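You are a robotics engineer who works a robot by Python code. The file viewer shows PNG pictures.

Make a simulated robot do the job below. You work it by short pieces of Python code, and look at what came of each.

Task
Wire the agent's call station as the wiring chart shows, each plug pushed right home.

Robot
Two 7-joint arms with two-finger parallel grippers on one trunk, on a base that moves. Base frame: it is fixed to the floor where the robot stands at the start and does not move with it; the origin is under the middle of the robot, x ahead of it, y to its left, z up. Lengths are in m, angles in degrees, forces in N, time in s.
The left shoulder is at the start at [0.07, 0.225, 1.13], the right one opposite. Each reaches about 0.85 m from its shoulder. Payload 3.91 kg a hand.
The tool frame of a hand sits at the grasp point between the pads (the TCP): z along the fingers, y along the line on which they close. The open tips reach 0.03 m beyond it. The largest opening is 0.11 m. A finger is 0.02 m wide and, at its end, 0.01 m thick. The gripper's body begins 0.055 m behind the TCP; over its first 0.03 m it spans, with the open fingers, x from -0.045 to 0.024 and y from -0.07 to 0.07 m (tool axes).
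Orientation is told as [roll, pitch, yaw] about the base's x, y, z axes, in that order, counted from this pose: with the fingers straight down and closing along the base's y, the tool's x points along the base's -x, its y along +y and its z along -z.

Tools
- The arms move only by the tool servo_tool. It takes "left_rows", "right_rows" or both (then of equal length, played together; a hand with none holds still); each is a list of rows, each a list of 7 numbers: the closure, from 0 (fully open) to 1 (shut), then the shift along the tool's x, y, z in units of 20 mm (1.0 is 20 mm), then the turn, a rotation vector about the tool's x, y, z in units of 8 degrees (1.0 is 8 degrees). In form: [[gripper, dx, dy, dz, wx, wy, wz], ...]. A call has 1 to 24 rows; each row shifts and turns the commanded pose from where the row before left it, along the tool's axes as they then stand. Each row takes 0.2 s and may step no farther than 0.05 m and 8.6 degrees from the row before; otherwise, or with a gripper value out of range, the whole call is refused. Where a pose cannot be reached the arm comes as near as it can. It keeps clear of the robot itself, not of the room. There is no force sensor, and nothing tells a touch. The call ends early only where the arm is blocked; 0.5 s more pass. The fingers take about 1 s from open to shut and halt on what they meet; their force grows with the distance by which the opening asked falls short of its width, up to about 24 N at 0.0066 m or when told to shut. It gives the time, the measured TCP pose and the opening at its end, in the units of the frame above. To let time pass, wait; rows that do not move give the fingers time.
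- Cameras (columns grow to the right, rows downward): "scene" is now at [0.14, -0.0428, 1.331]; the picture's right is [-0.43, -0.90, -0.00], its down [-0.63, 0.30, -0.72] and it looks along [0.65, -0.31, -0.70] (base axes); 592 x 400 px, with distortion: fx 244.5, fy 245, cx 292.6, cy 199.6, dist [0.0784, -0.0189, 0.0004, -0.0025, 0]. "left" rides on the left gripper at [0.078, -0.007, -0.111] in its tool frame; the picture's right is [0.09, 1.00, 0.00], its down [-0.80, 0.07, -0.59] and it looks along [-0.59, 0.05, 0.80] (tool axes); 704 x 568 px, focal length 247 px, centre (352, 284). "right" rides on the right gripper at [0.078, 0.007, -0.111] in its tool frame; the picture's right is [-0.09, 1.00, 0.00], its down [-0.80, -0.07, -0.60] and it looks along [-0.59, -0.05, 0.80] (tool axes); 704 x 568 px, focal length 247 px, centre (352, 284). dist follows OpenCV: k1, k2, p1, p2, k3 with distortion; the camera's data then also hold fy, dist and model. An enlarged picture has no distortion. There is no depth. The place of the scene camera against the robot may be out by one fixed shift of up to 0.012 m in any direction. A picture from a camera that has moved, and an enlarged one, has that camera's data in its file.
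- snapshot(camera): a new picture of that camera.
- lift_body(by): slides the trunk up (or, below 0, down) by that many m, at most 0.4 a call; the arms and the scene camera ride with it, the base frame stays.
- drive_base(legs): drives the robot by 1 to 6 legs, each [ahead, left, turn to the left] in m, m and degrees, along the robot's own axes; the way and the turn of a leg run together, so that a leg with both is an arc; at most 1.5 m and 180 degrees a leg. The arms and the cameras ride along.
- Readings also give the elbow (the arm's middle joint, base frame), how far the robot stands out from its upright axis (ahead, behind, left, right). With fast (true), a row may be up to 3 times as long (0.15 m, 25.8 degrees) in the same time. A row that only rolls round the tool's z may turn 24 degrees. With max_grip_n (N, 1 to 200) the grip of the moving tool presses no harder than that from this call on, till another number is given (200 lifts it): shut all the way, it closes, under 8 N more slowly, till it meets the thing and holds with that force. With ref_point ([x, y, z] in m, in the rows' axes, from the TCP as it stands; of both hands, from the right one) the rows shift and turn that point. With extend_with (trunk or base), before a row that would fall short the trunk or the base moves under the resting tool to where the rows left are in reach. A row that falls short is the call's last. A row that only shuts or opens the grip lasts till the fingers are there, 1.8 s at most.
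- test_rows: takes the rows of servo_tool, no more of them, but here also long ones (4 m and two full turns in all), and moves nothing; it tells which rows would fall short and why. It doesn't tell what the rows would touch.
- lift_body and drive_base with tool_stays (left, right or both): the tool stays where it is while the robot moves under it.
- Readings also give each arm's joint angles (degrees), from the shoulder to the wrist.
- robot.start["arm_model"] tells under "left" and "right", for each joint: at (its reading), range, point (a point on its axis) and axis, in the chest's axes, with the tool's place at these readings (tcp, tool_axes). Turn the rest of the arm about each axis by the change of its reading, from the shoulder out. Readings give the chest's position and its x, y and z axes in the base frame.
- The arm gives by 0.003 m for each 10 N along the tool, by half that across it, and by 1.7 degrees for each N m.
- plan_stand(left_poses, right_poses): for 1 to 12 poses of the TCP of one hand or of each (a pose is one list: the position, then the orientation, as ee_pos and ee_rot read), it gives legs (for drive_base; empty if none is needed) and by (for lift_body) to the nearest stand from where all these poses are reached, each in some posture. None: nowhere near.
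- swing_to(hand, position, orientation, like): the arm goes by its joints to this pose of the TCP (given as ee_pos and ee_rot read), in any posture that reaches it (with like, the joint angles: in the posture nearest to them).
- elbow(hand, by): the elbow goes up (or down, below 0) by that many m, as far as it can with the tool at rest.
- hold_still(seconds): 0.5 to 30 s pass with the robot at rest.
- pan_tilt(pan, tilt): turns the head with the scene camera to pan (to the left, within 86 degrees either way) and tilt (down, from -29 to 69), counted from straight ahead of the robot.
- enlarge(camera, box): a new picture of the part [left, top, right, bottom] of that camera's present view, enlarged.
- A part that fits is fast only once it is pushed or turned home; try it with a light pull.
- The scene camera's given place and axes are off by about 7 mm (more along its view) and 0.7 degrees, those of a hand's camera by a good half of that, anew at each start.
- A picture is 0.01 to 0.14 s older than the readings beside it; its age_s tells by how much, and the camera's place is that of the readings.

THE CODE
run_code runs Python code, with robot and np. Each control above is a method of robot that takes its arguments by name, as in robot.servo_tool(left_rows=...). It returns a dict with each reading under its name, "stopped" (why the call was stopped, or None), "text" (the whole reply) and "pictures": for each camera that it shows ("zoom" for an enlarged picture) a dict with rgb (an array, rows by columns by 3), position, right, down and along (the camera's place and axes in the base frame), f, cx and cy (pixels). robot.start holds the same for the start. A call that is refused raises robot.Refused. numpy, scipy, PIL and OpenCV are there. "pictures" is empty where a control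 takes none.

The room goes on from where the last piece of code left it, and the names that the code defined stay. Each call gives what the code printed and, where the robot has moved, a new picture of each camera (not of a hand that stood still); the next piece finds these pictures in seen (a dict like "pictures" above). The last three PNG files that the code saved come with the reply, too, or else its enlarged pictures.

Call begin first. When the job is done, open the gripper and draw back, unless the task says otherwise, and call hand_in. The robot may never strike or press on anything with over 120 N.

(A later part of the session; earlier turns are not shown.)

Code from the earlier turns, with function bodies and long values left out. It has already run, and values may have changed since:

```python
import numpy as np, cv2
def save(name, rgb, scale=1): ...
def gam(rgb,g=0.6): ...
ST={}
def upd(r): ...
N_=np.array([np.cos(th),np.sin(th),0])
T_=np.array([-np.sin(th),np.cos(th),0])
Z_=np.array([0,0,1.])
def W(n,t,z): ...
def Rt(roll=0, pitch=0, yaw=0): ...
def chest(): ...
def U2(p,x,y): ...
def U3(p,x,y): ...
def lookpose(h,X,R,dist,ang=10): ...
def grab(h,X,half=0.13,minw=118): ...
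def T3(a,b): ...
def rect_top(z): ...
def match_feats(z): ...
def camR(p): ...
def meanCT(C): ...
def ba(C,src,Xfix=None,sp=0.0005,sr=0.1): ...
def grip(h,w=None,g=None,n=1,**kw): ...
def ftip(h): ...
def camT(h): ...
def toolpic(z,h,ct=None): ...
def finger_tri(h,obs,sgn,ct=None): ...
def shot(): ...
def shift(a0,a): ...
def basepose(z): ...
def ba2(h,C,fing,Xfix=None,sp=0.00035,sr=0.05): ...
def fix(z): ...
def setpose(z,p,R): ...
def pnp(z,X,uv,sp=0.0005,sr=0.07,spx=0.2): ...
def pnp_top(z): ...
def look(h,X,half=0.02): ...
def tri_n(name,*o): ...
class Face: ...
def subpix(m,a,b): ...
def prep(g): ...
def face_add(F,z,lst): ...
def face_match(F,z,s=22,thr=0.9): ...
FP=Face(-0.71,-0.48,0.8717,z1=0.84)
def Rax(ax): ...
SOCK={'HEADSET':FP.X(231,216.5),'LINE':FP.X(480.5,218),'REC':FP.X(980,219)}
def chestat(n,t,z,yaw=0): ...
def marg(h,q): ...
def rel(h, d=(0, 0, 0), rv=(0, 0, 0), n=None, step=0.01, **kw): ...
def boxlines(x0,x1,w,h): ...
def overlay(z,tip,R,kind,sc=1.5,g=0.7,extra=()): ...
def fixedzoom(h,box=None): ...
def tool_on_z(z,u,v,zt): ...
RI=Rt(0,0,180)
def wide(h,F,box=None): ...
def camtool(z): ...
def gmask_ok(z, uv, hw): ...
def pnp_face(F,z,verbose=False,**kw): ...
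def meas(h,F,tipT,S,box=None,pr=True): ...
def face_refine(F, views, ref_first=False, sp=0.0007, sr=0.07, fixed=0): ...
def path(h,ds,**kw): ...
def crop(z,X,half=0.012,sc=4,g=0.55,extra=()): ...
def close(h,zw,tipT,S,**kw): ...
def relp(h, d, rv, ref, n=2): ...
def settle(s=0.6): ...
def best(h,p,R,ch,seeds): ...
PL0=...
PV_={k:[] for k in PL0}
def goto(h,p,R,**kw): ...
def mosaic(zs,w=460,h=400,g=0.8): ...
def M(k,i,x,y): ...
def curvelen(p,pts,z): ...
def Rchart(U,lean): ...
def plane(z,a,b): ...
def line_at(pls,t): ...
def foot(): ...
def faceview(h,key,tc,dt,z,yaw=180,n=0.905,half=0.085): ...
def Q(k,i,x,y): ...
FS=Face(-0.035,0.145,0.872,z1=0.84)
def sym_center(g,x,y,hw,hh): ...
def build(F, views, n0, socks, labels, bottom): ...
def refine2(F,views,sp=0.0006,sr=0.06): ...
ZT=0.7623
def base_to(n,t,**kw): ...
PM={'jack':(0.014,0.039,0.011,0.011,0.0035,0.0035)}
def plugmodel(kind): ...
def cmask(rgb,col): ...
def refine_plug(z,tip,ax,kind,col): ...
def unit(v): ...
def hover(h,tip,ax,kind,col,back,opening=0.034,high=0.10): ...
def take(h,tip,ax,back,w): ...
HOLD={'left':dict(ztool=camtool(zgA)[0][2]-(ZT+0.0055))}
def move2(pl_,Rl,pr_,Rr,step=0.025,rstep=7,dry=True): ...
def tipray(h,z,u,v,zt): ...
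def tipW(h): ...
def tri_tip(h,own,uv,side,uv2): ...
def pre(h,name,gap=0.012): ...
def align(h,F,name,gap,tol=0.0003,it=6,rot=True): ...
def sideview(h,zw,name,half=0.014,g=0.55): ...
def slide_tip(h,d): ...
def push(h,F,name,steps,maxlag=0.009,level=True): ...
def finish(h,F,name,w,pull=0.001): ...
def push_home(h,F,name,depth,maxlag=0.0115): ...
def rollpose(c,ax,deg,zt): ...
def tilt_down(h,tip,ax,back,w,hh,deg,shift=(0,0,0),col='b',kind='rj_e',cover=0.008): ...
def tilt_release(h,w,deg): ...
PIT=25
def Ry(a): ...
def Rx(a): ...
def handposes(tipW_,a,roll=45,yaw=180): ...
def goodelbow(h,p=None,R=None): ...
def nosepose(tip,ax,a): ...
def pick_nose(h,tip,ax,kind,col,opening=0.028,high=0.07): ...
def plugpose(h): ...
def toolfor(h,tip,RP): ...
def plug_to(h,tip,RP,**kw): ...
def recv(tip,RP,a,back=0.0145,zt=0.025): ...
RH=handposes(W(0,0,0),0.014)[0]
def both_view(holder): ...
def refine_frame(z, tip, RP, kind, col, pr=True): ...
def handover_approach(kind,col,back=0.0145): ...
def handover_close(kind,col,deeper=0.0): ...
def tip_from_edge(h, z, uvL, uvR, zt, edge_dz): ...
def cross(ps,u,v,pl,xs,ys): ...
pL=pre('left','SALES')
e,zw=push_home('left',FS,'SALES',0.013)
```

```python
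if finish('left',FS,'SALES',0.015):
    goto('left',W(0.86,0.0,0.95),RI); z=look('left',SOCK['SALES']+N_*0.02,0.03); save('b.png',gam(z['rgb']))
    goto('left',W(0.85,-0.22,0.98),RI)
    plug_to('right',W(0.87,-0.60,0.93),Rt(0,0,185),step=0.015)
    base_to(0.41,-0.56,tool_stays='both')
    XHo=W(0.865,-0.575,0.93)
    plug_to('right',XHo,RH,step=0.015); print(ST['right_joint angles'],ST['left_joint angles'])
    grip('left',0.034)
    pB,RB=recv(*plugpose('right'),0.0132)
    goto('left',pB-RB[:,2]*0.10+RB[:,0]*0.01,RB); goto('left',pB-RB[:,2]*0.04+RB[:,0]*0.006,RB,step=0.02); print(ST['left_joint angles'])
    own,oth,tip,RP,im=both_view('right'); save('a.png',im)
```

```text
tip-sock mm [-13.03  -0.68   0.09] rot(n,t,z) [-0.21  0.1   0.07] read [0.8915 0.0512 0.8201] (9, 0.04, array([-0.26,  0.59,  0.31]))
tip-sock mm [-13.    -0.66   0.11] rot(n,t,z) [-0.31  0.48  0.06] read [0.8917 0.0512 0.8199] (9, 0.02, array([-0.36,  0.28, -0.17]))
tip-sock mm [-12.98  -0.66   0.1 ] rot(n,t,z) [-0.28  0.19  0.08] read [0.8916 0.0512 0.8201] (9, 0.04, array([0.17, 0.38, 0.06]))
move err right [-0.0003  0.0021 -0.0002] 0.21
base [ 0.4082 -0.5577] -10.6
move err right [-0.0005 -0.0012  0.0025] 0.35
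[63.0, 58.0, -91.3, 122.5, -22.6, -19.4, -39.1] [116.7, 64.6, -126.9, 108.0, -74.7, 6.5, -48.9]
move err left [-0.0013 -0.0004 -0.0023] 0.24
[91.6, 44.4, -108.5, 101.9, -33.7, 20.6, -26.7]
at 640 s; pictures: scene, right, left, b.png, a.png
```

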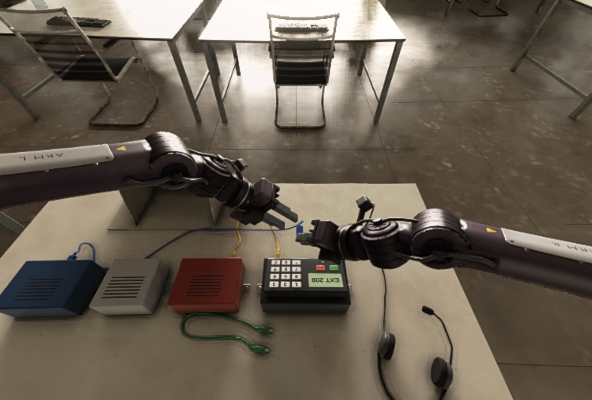

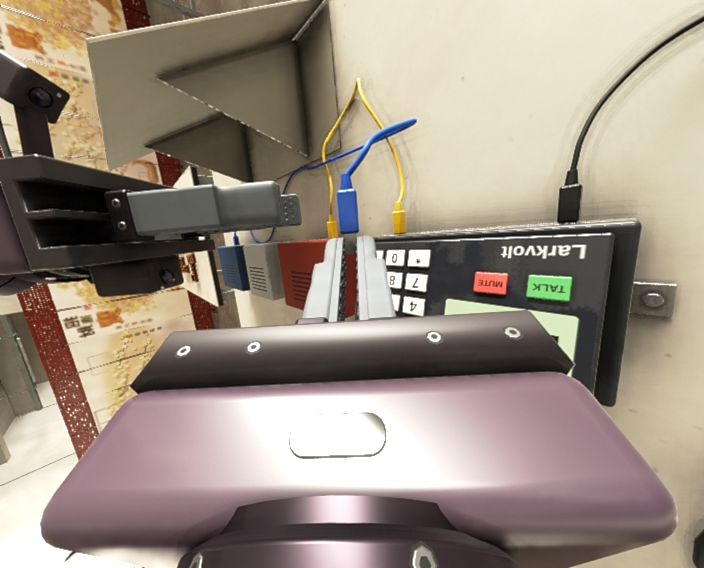

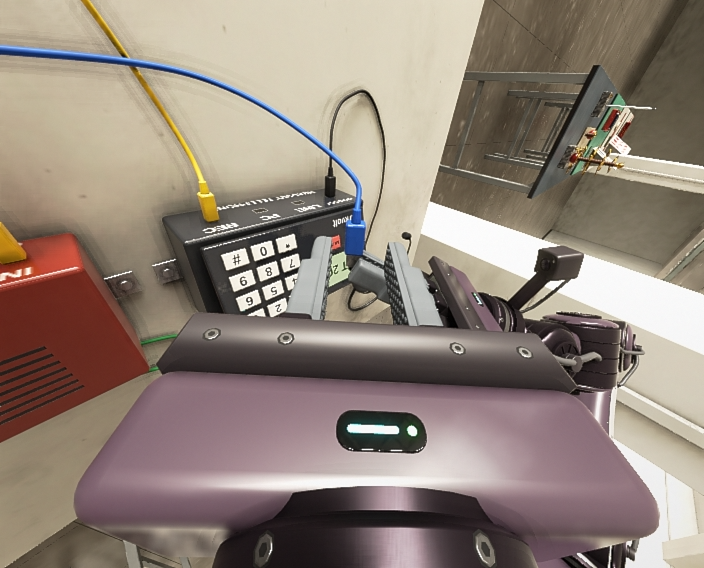

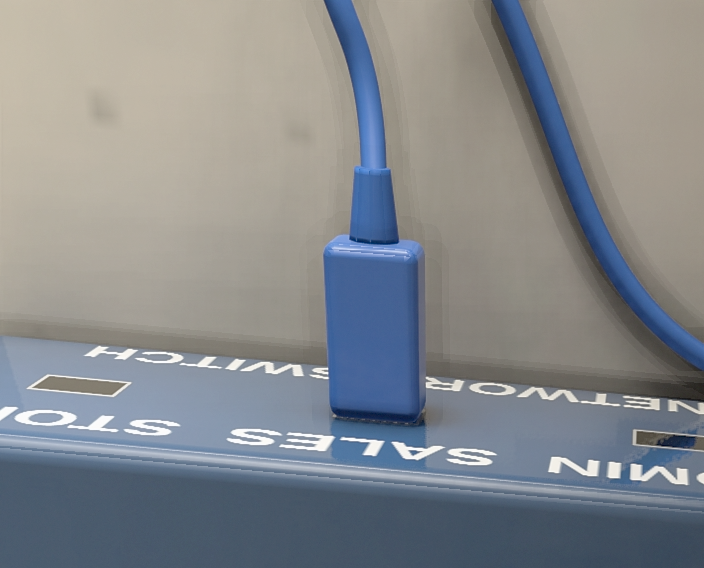

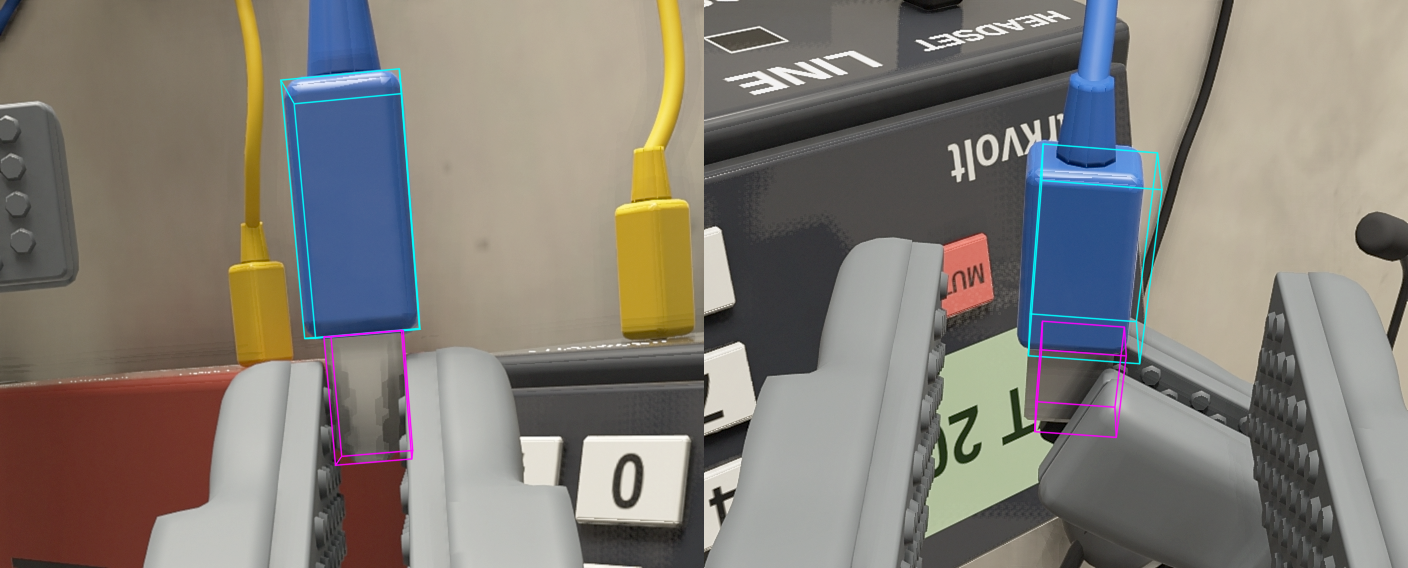

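```python
z,t2,R2=handover_approach('rj','b')
tp,R=camtool(z); v=R.T@(t2-tp)
own=look('right',t2+R2[:,0]*0.02); save('b.png',np.hstack([gam(own['rgb']),overlay(z,t2,R2,'rj',sc=1)]))
if abs(v[1])<0.0015 and -0.033<v[0]<-0.026:
    z=handover_close('rj','b',0.001)
    if z is not None:
        own,oth,tip,RP,im=both_view('left'); save('a.png',im)
```

```text
refine: along 1.1 y -2.1 yaw 1.2 width 14.6
plug in left tool [-32.2064  -0.9998  64.3908]
refine: along -0.1 y -0.6 yaw 1.4 width 14.6
plug in left tool [-30.3431   0.6495  39.7782]
refine: along -1.8 y 1.0 yaw 0.9 width 14.7
plug in left tool [-27.4947   1.5281  25.6023]
refine: along 0.4 y 0.7 yaw 1.1 width 14.8
plug in left tool [-26.952    0.3066  24.2916]
left width 0.0141
refine: along -1.9 y 1.5 yaw 1.7 width 14.1
[-0.0296  0.0015  0.026 ] 0.0141
at 652 s; pictures: scene, right, left, b.png, a.png
```

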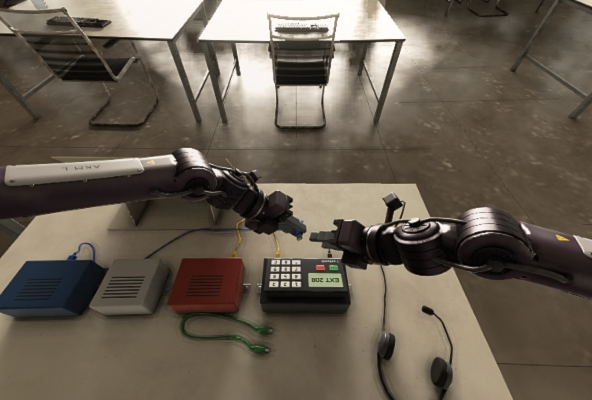

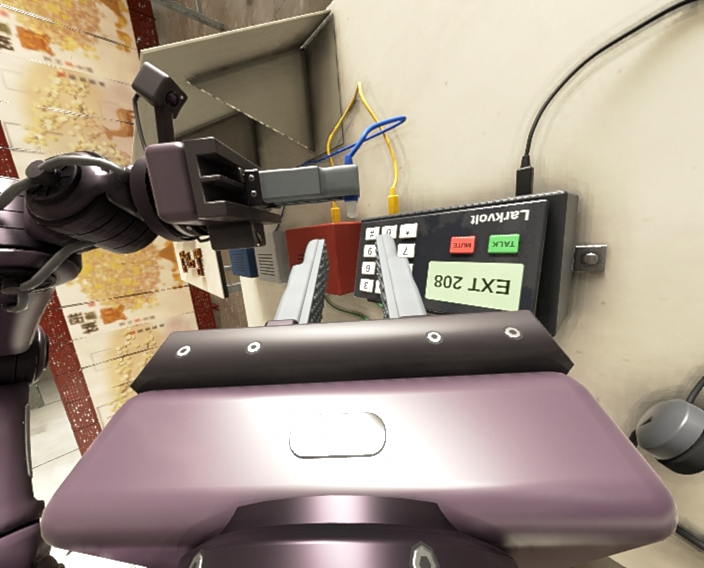

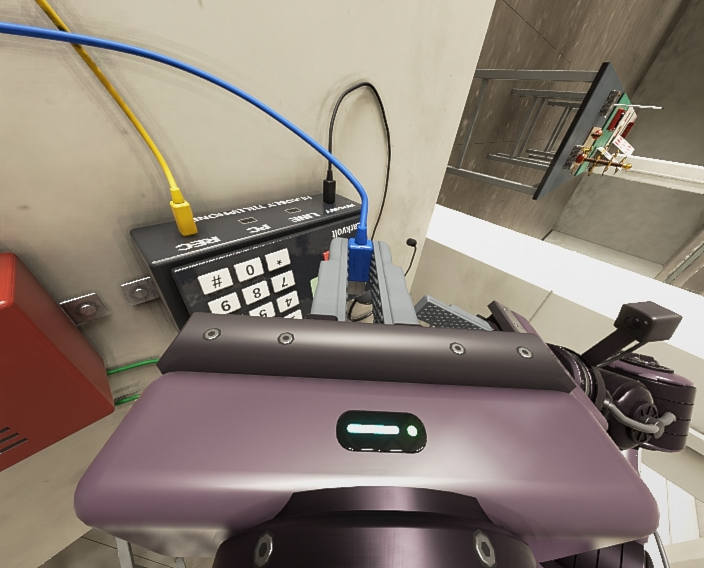

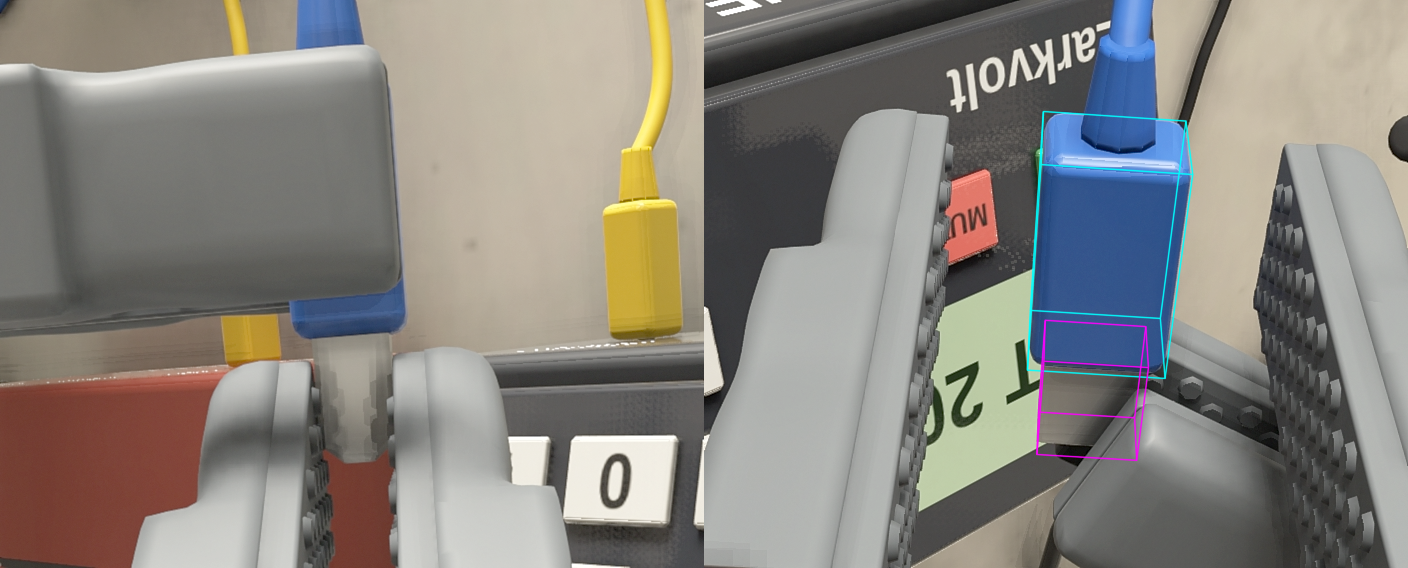

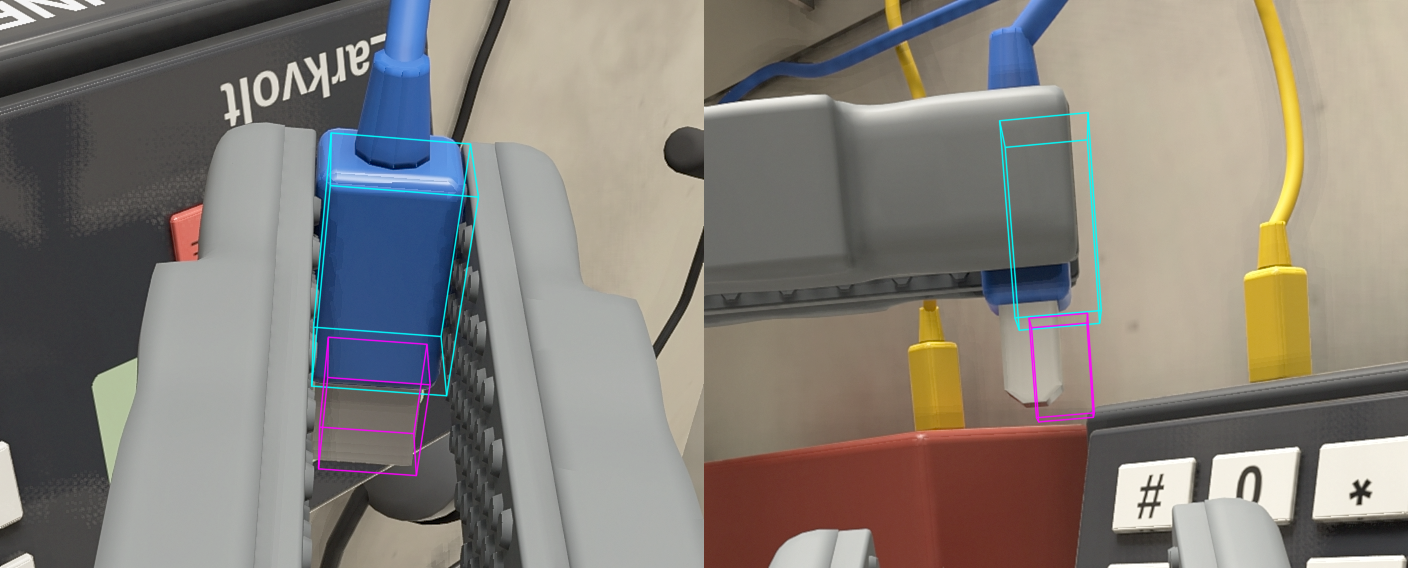

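```python
HOLD['left']['tip']=tip_from_edge('left',own,(314,460),(411,466),0.0225,0.002)
goto('right',W(0.86,-0.76,0.99),Rt(0,0,180)@Ry(10),step=0.02); goto('right',W(0.915,-0.83,0.875),Rt(0,0,172),step=0.02); grip('right',0.016)
pL=pre('left','LINE')
goto('left',pL+N_*0.005+Z_*0.10,RI,step=0.015); goto('left',pL+N_*0.005+Z_*0.03,RI,step=0.012); goto('left',pL,RI,step=0.01)
print(ST['right_joint angles'],ST['left_joint angles'])
e,zw=align('left',FP,'LINE',0.004,it=5)
zs,im=sideview('left',zw,'LINE',half=0.016)
save('a.png',np.hstack([close('left',zw,HOLD['left']['tip'],SOCK['LINE'],half=0.016),im]),1.5)
```

```text
[-0.0271  0.0008  0.0225] width 0.011212632795343786
move err right [ 0.0018 -0.001  -0.001 ] 0.49
move err right [ 0.0009  0.0021 -0.0003] 0.32
move err left [-0.0002 -0.0014 -0.0014] 0.42
[90.6, 46.4, -112.3, 88.4, -68.0, 1.0, -40.1] [86.6, -9.2, -124.3, 59.8, -58.3, 13.1, -16.1]
tip-sock mm [11.74  0.82  1.18] rot(n,t,z) [ 0.05  0.24 -0.03] read [ 0.9115 -0.6127  0.8189] (3, 0.08, array([-0.35,  0.06,  0.78]))
tip-sock mm [5.74 0.51 0.28] rot(n,t,z) [ 0.06  0.19 -0.01] read [ 0.9052 -0.6134  0.8199] (4, 0.07, array([-0.5 , -0.09, -0.03]))
tip-sock mm [3.65 0.87 0.53] rot(n,t,z) [0.04 0.23 0.02] read [ 0.9038 -0.6125  0.8187] (4, 0.07, array([-0.91,  0.27,  0.9 ]))
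tip-sock mm [4.32 0.12 0.05] rot(n,t,z) [0.07 0.24 0.04] read [ 0.904  -0.6138  0.8188] (4, 0.06, array([-0.9 ,  0.32,  0.72]))
at 668 s; pictures: scene, right, left, a.png
```

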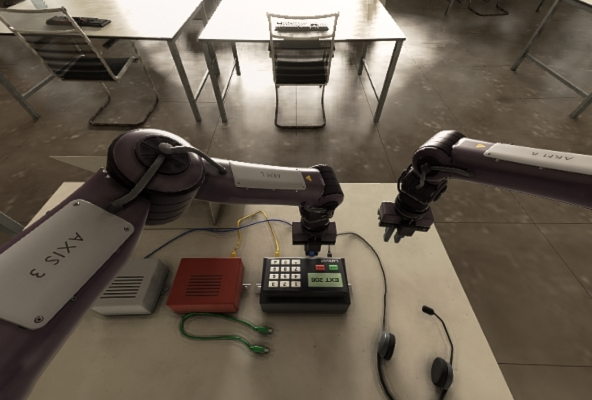

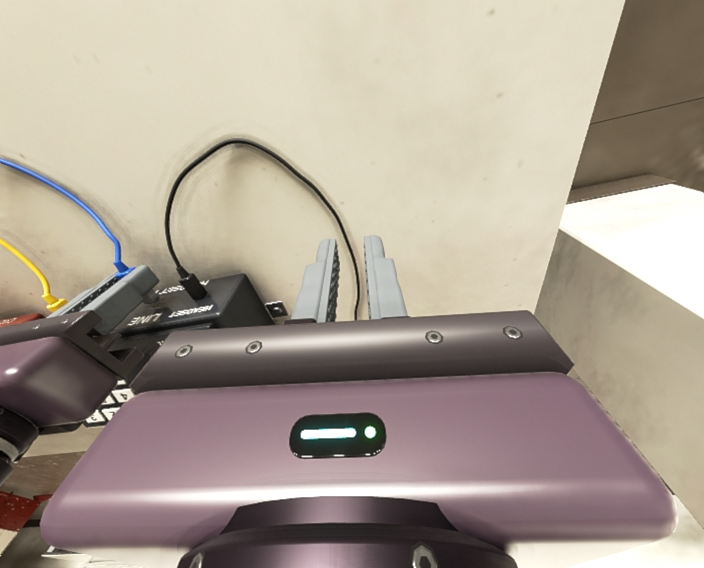

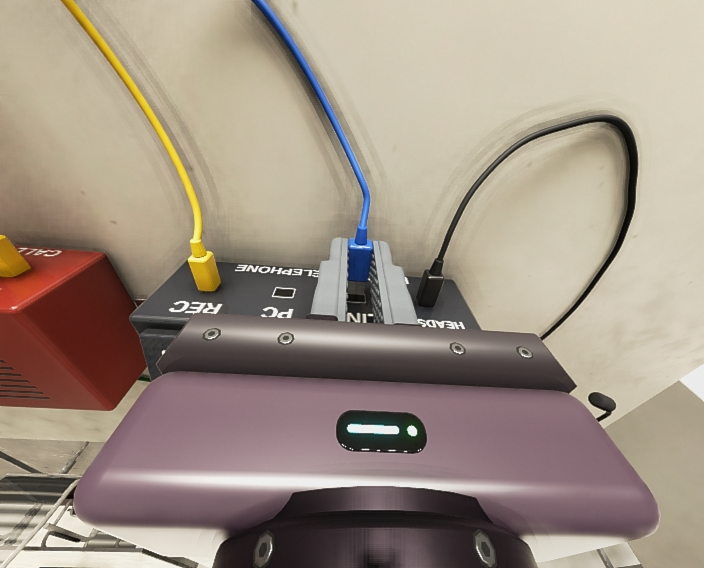

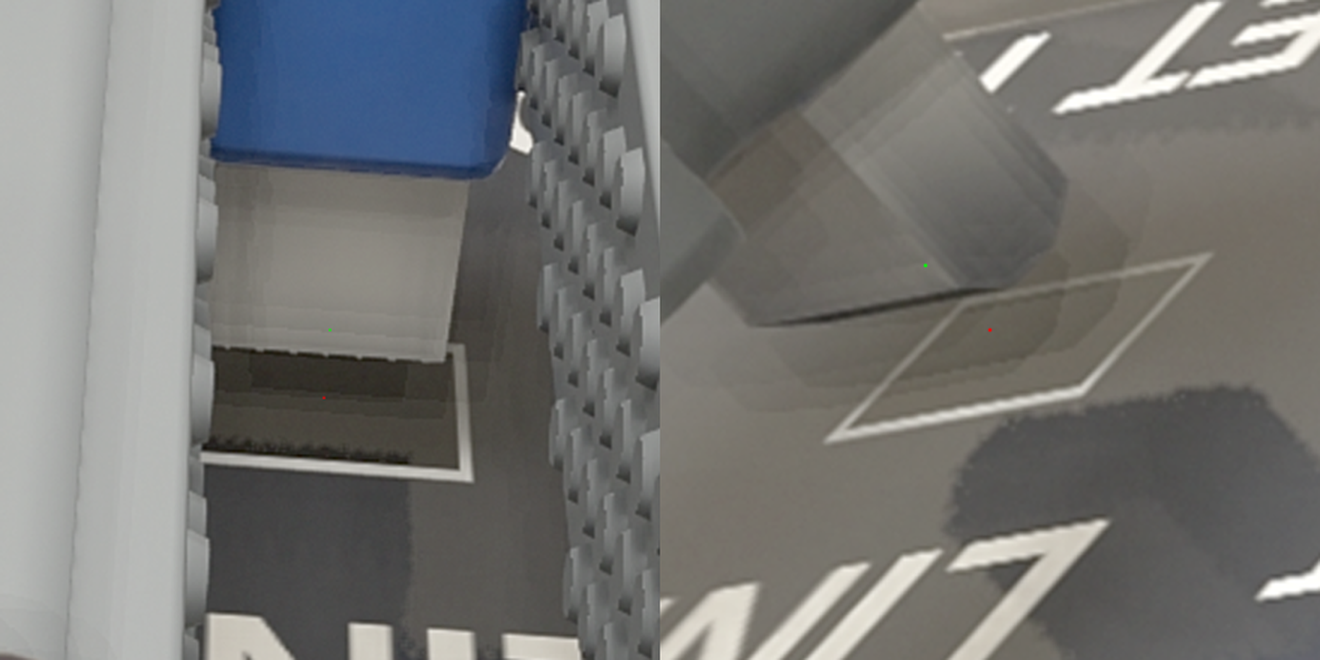

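```python
HOLD['left']['tip'][1]-=0.0006
e,zw=align('left',FP,'LINE',0.0025,it=4,rot=False)
e,zw=push('left',FP,'LINE',[0.002,0.002,0.002,0.002],maxlag=0.0022)
zs,im=sideview('left',zw,'LINE',half=0.016)
save('a.png',np.hstack([close('left',zw,HOLD['left']['tip'],SOCK['LINE'],half=0.016),im]),1.2)
```

```text
tip-sock mm [4.32 0.72 0.05] rot(n,t,z) [0.07 0.24 0.04] read [ 0.904  -0.6138  0.8188] (4, 0.06, array([-0.9 ,  0.32,  0.72]))
tip-sock mm [ 2.98 -0.72  0.2 ] rot(n,t,z) [0.06 0.21 0.03] read [ 0.9026 -0.6154  0.8195] (5, 0.09, array([-0.1 ,  0.71,  0.31]))
tip-sock mm [ 2.22  0.1  -0.69] rot(n,t,z) [0.04 0.21 0.06] read [ 0.9014 -0.6141  0.8176] (5, 0.08, array([ 0.22, -0.09,  0.47]))
tip-sock mm [ 2.44  1.   -0.13] rot(n,t,z) [ 0.07  0.24 -0.01] read [ 0.9029 -0.6142  0.8177] (4, 0.05, array([-0.53,  0.07,  0.22]))
cmd 0.4 tip [ 1.13  0.75 -0.02] lag 0.7 rot [0.05 0.17 0.07] w 0.0141 (5, 0.09)
cmd -1.6 tip [-1.17  0.5   0.35] lag 0.4 rot [0.04 0.26 0.08] w 0.0141 (5, 0.08)
cmd -3.6 tip [-2.69  0.23 -0.1 ] lag 0.9 rot [0.05 0.12 0.06] w 0.0141 (5, 0.09)
cmd -5.6 tip [-3.83  0.07 -0.04] lag 1.7 rot [-0.09  0.06  0.13] w 0.0141 (5, 0.08)
at 678 s; pictures: scene, left, a.png
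```

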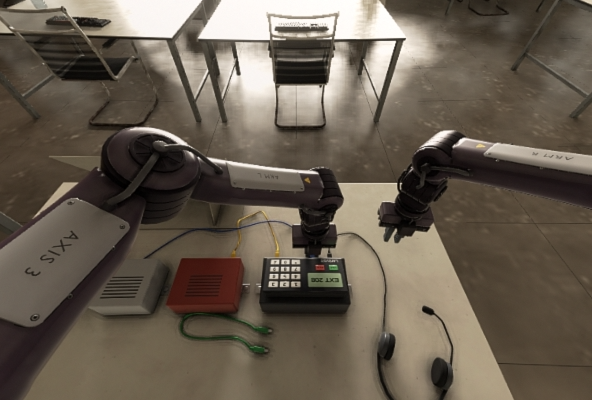

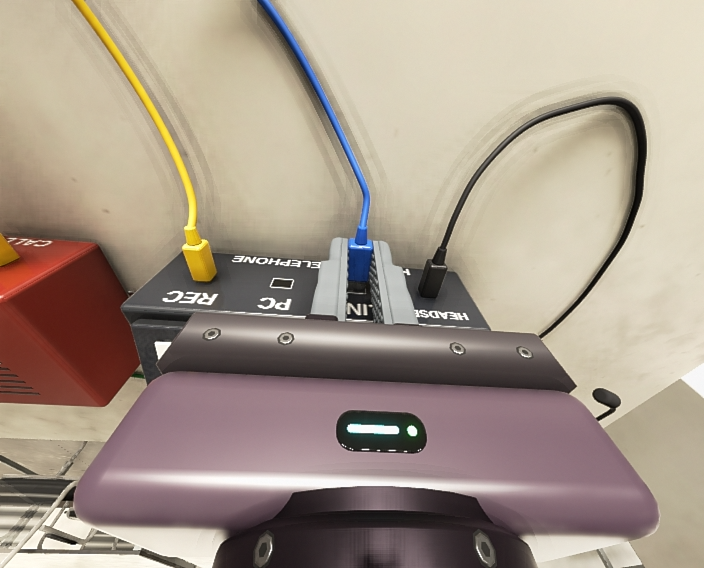

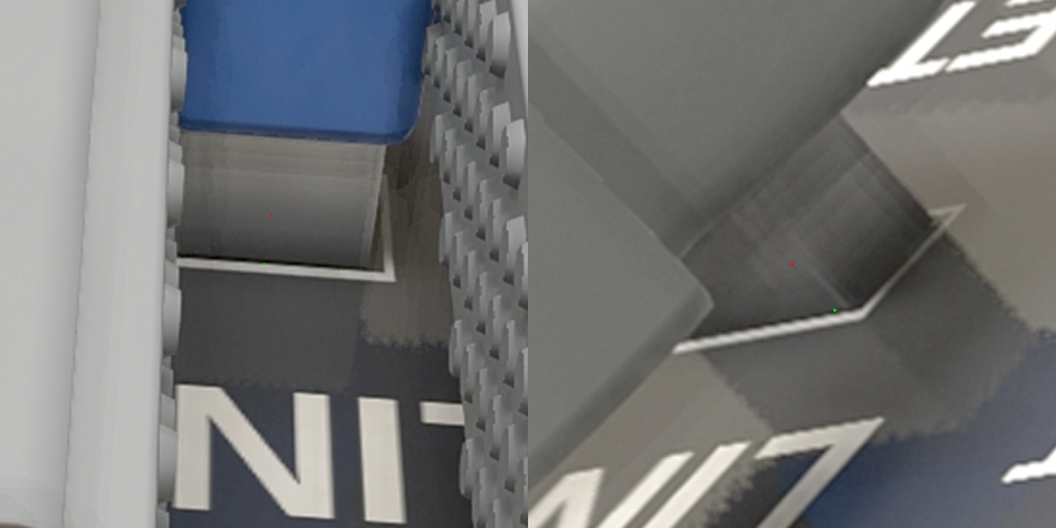

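```python
rel('left',-T_*0.0005,n=2)
e,zw=push_home('left',FP,'LINE',0.013)
save('a.png',close('left',zw,HOLD['left']['tip']+[0.015,0,0],SOCK['LINE'],half=0.02))
if e[0]<-0.0125 and finish('left',FP,'LINE',0.013):
    goto('right',W(0.86,-0.84,0.98),RI)
    goto('left',W(0.86,-0.58,0.95),RI); z=look('left',W(0.89,-0.59,0.797),0.10); save('b.png',gam(z['rgb']))
```

```text
cmd -8.6 tip [-6.23 -0.24  0.79] lag 2.3 rot [-0.05  0.12  0.18] w 0.0141 (8, 0.13)
cmd -11.6 tip [-7.06 -0.22  0.8 ] lag 4.5 rot [-0.07 -0.17  0.23] w 0.0141 (8, 0.14)
cmd -13.4 tip [-7.67 -0.23  0.83] lag 5.7 rot [-0.12  0.19  0.41] w 0.0141 (8, 0.14)
cmd -15.2 tip [-8.11 -0.22  0.82] lag 7.0 rot [-0.15  0.01  0.51] w 0.0141 (8, 0.13)
cmd -17.0 tip [-11.64  -0.08   0.17] lag 5.3 rot [-0.08 -0.03  0.59] w 0.0141 (8, 0.07)
cmd -18.8 tip [-12.72  -0.28   0.84] lag 6.0 rot [-0.13 -0.    0.48] w 0.0141 (8, 0.14)
cmd -20.6 tip [-12.74  -0.28   0.85] lag 7.8 rot [-0.14 -0.14  0.47] w 0.0141 (8, 0.13)
tip-sock mm [-13.08  -0.11   0.19] rot(n,t,z) [0.02 0.17 0.35] read [ 0.885  -0.614   0.8192] (8, 0.07, array([0.98, 0.32, 0.76]))
tip-sock mm [-12.71  -0.28   0.89] rot(n,t,z) [-0.    0.61  0.2 ] read [ 0.8853 -0.614   0.819 ] (8, 0.14, array([1.29, 0.27, 1.29]))
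tip-sock mm [-12.69  -0.3    0.89] rot(n,t,z) [-0.02  0.38  0.29] read [ 0.8852 -0.6141  0.8191] (8, 0.14, array([ 1.12, -0.05,  0.72]))
at 699 s; pictures: scene, right, left, a.png, b.png
```

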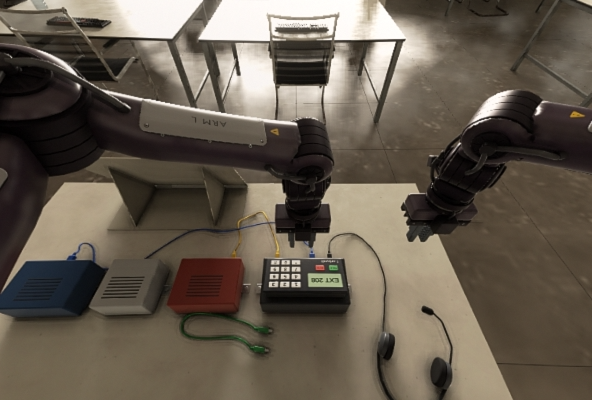

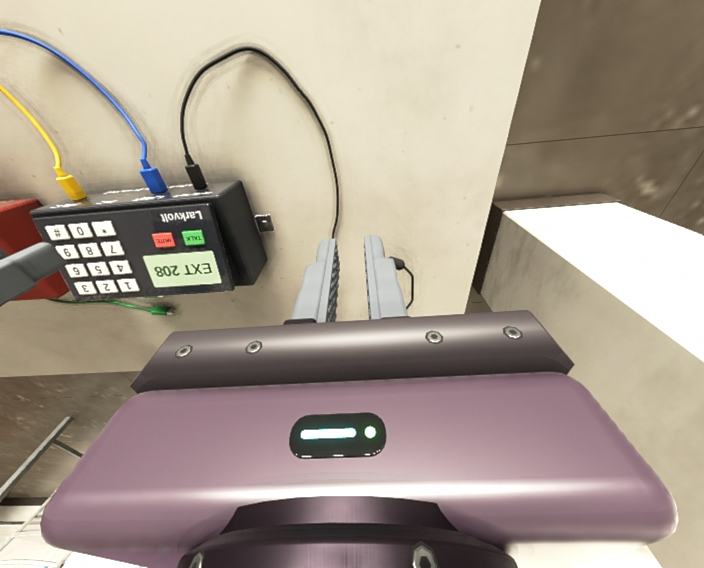

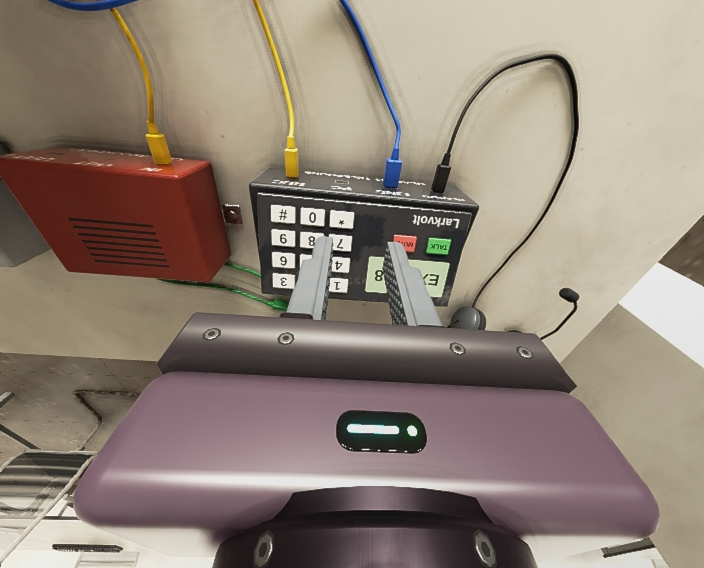

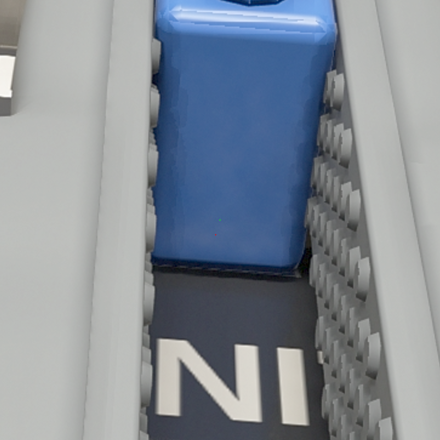

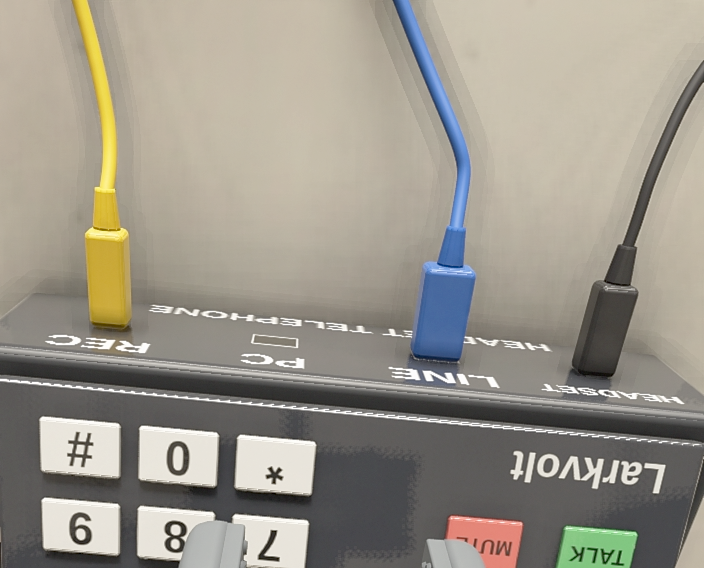

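```python
move2(W(0.83,-0.40,0.99),RI,W(0.83,-0.76,0.99),RI)
base_to(0.21,-0.56); base_to(0.21,-0.40)
goto('left',W(0.64,-0.16,0.97),RI)
PM['usb_e']=(0.0108,0.0358,0.009,0.016,0.0045,0.012); PM['usb']=(0.0108,0.0358,0.016,0.009,0.012,0.0045)
goto('right',W(0.655,-0.53,0.90),Rt(0,0,258)@Ry(15)); print(ST['right_joint angles'],ST['left_joint angles'])
z=look('right',PL0['g2']); tip=PL0['g2tip'].copy(); tip[2]=ZT+0.008
tipG,axG=refine_plug(z,tip,PL0['g2tail']-PL0['g2tip'],'usb_e','g')
save('a.png',overlay(z,tipG,Rax(axG),'usb_e',sc=1.5))
save('b.png',np.hstack([overlay(v,tipG,Rax(axG),'usb_e',sc=1)[100:470,120:590] for v in PV_['g2']]))
```

```text
base [ 0.2103 -0.5599] -10.6
base [ 0.214  -0.4012] -10.7
move err right [-0.0002 -0.0018 -0.0015] 0.26
[102.4, 42.0, -126.5, 110.5, -45.6, 2.2, -102.7] [111.3, 53.3, -120.8, 115.3, -72.4, 5.2, -30.1]
refine: along -0.5 lat -0.0 yaw 0.4 width 8.8
at 712 s; pictures: scene, right, left, a.png, b.png
```

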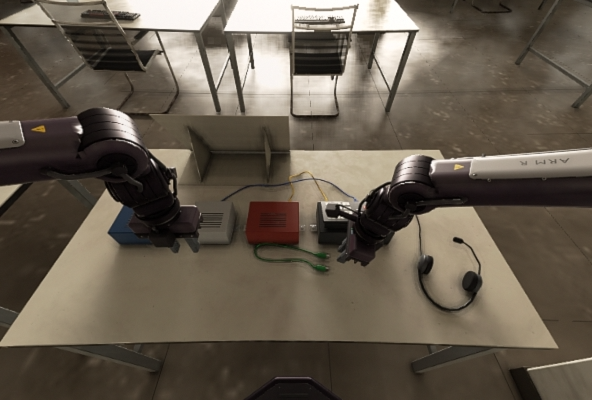

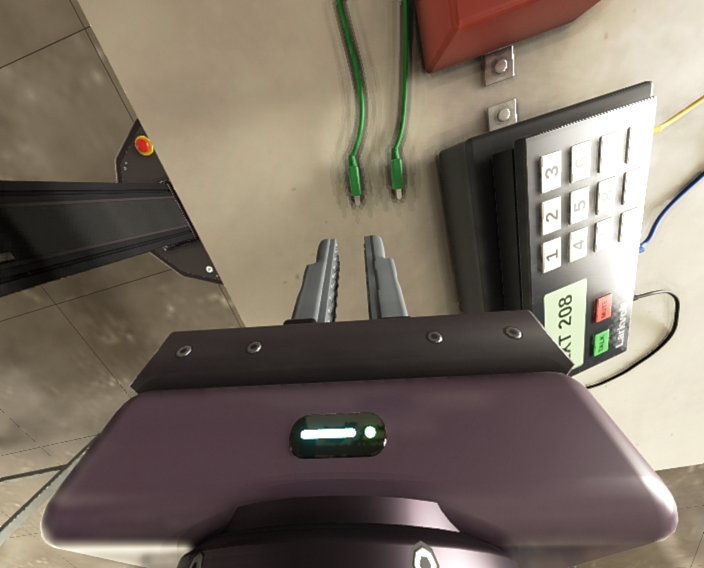

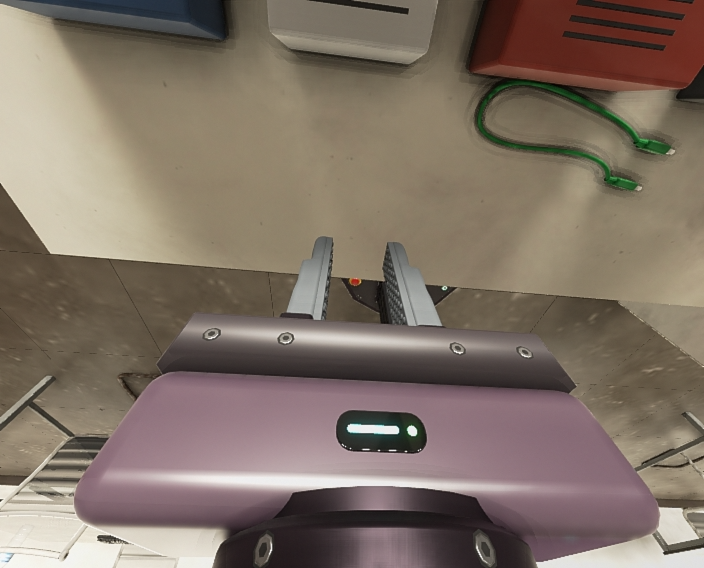

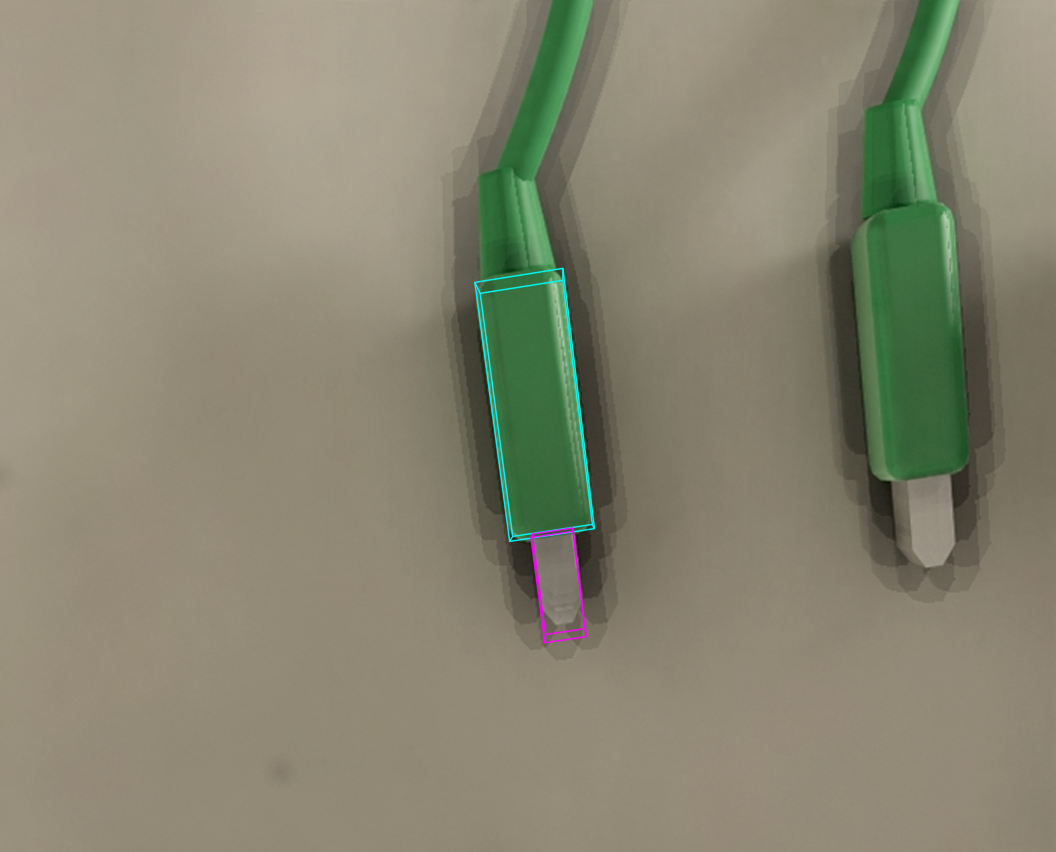

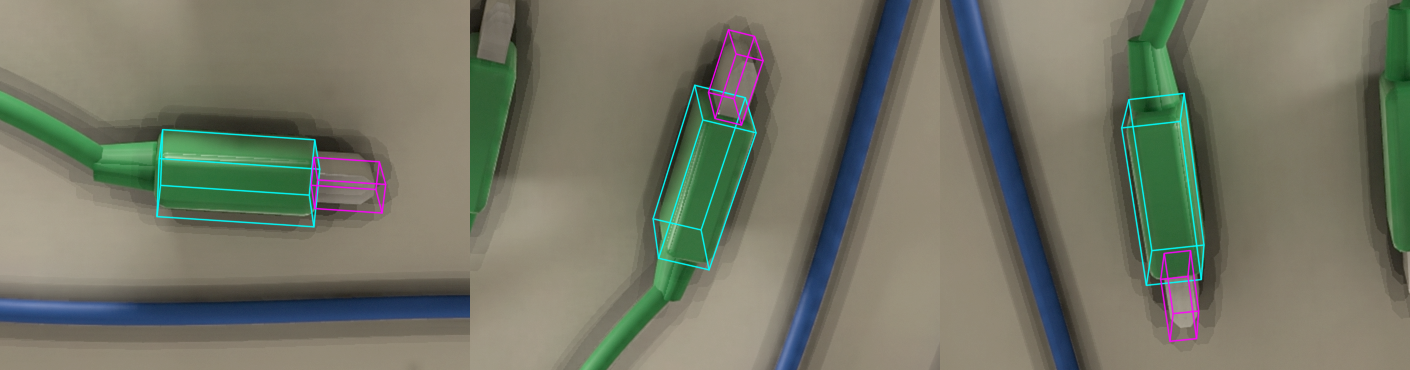

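```python
PM['usb_e']=(0.0095,0.035,0.0088,0.016,0.0045,0.012); PM['usb']=(0.0095,0.035,0.016,0.0088,0.012,0.0045)
def nosepose(tip,ax,a):
    RP=Rax(ax); RA=RP@Ry(PIT); F=np.array([tip[0],tip[1],ZT+0.0006+0.01*np.sin(np.radians(PIT))])+RP[:,0]*(a-0.0011-0.01*np.cos(np.radians(PIT)))
    return F-RA[:,2]*0.030,RA
im=pick_nose('right',tipG+axG*0.0013,axG,'usb_e','g',opening=0.024); save('a.png',im); print(ST['right_joint angles'])
```

```text
move err right [0.0004 0.0016 0.0014] 0.18
refine: along 0.8 lat -0.5 yaw 0.0 width 8.5
refine: along -0.8 lat 0.1 yaw 0.2 width 8.5
at [-0.212   0.196   0.9454]
refine: along -0.5 lat -0.4 yaw 0.6 width 8.4
width 0.0032 [0.0023 0.0003 0.0264] [  0.2378 -25.0666  -0.2361]
[87.1, 43.6, -123.1, 100.6, -33.3, 3.2, -118.1]
at 722 s; pictures: scene, right, a.png
```

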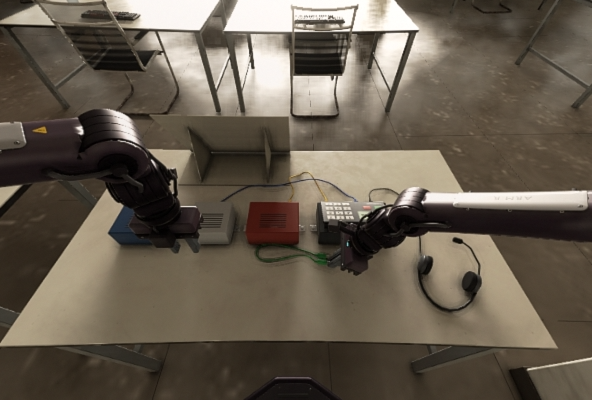

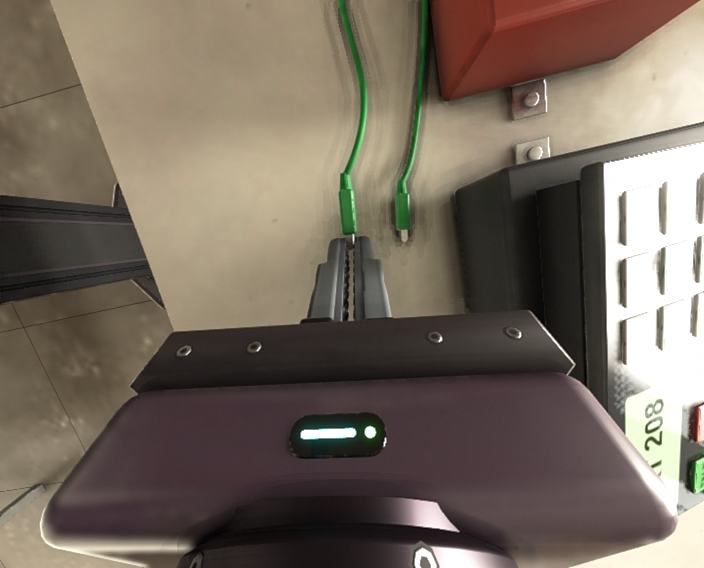

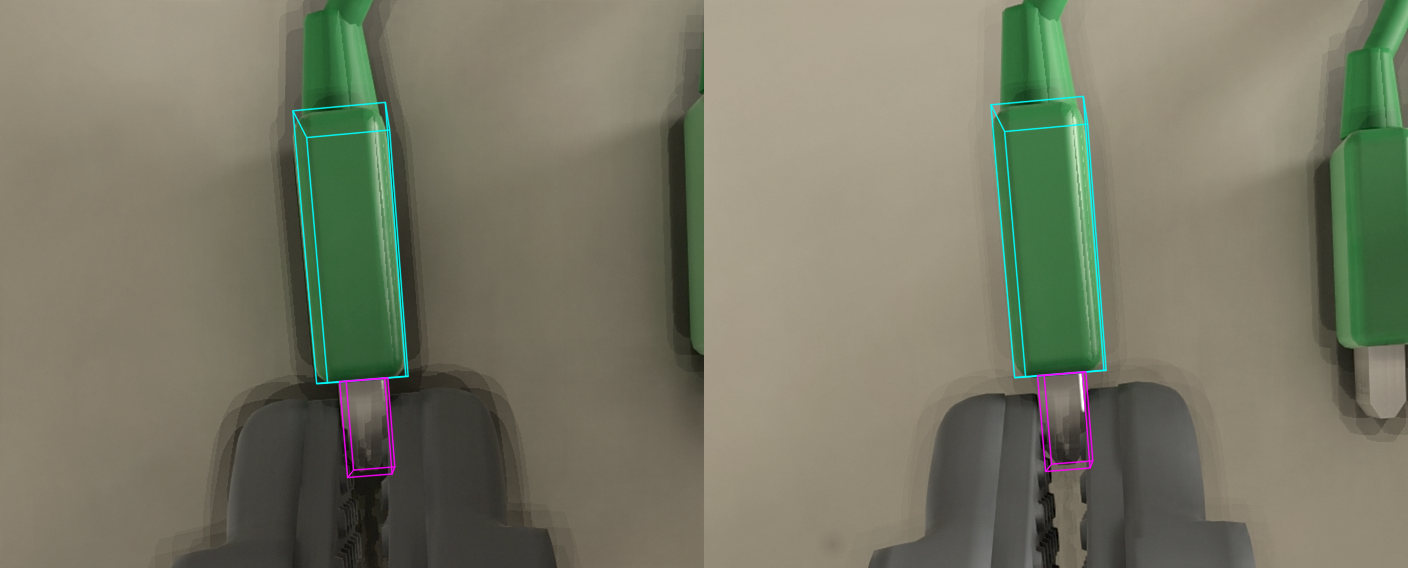

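```python
plug_to('right',W(0.62,-0.47,0.85),Rt(0,0,230),step=0.015)
base_to(0.17,-0.38,tool_stays='both')
XHo=W(0.615,-0.385,0.88)
plug_to('right',XHo-T_*0.02,Rt(0,0,195),step=0.015); plug_to('right',XHo,RH,step=0.015); print(ST['right_joint angles'])
grip('left',0.034)
pB,RB=recv(*plugpose('right'),0.0095)
goto('left',pB-RB[:,2]*0.10+RB[:,0]*0.01,RB); goto('left',pB-RB[:,2]*0.04+RB[:,0]*0.006,RB,step=0.02); print(ST['left_joint angles'])
own,oth,tip,RP,im=both_view('right'); save('a.png',im)
```

```text
base [ 0.1687 -0.3799] -10.4
move err right [ 0.0004  0.0031 -0.0002] 0.65
move err right [ 0.0013 -0.0007 -0.0015] 0.51
[65.5, 53.0, -104.6, 118.1, -10.6, -21.0, -43.0]
move err left [ 0.0005 -0.0026  0.0004] 0.51
[84.0, 45.3, -108.6, 99.2, -31.5, 19.3, -32.8]
at 737 s; pictures: scene, right, left, a.png
```

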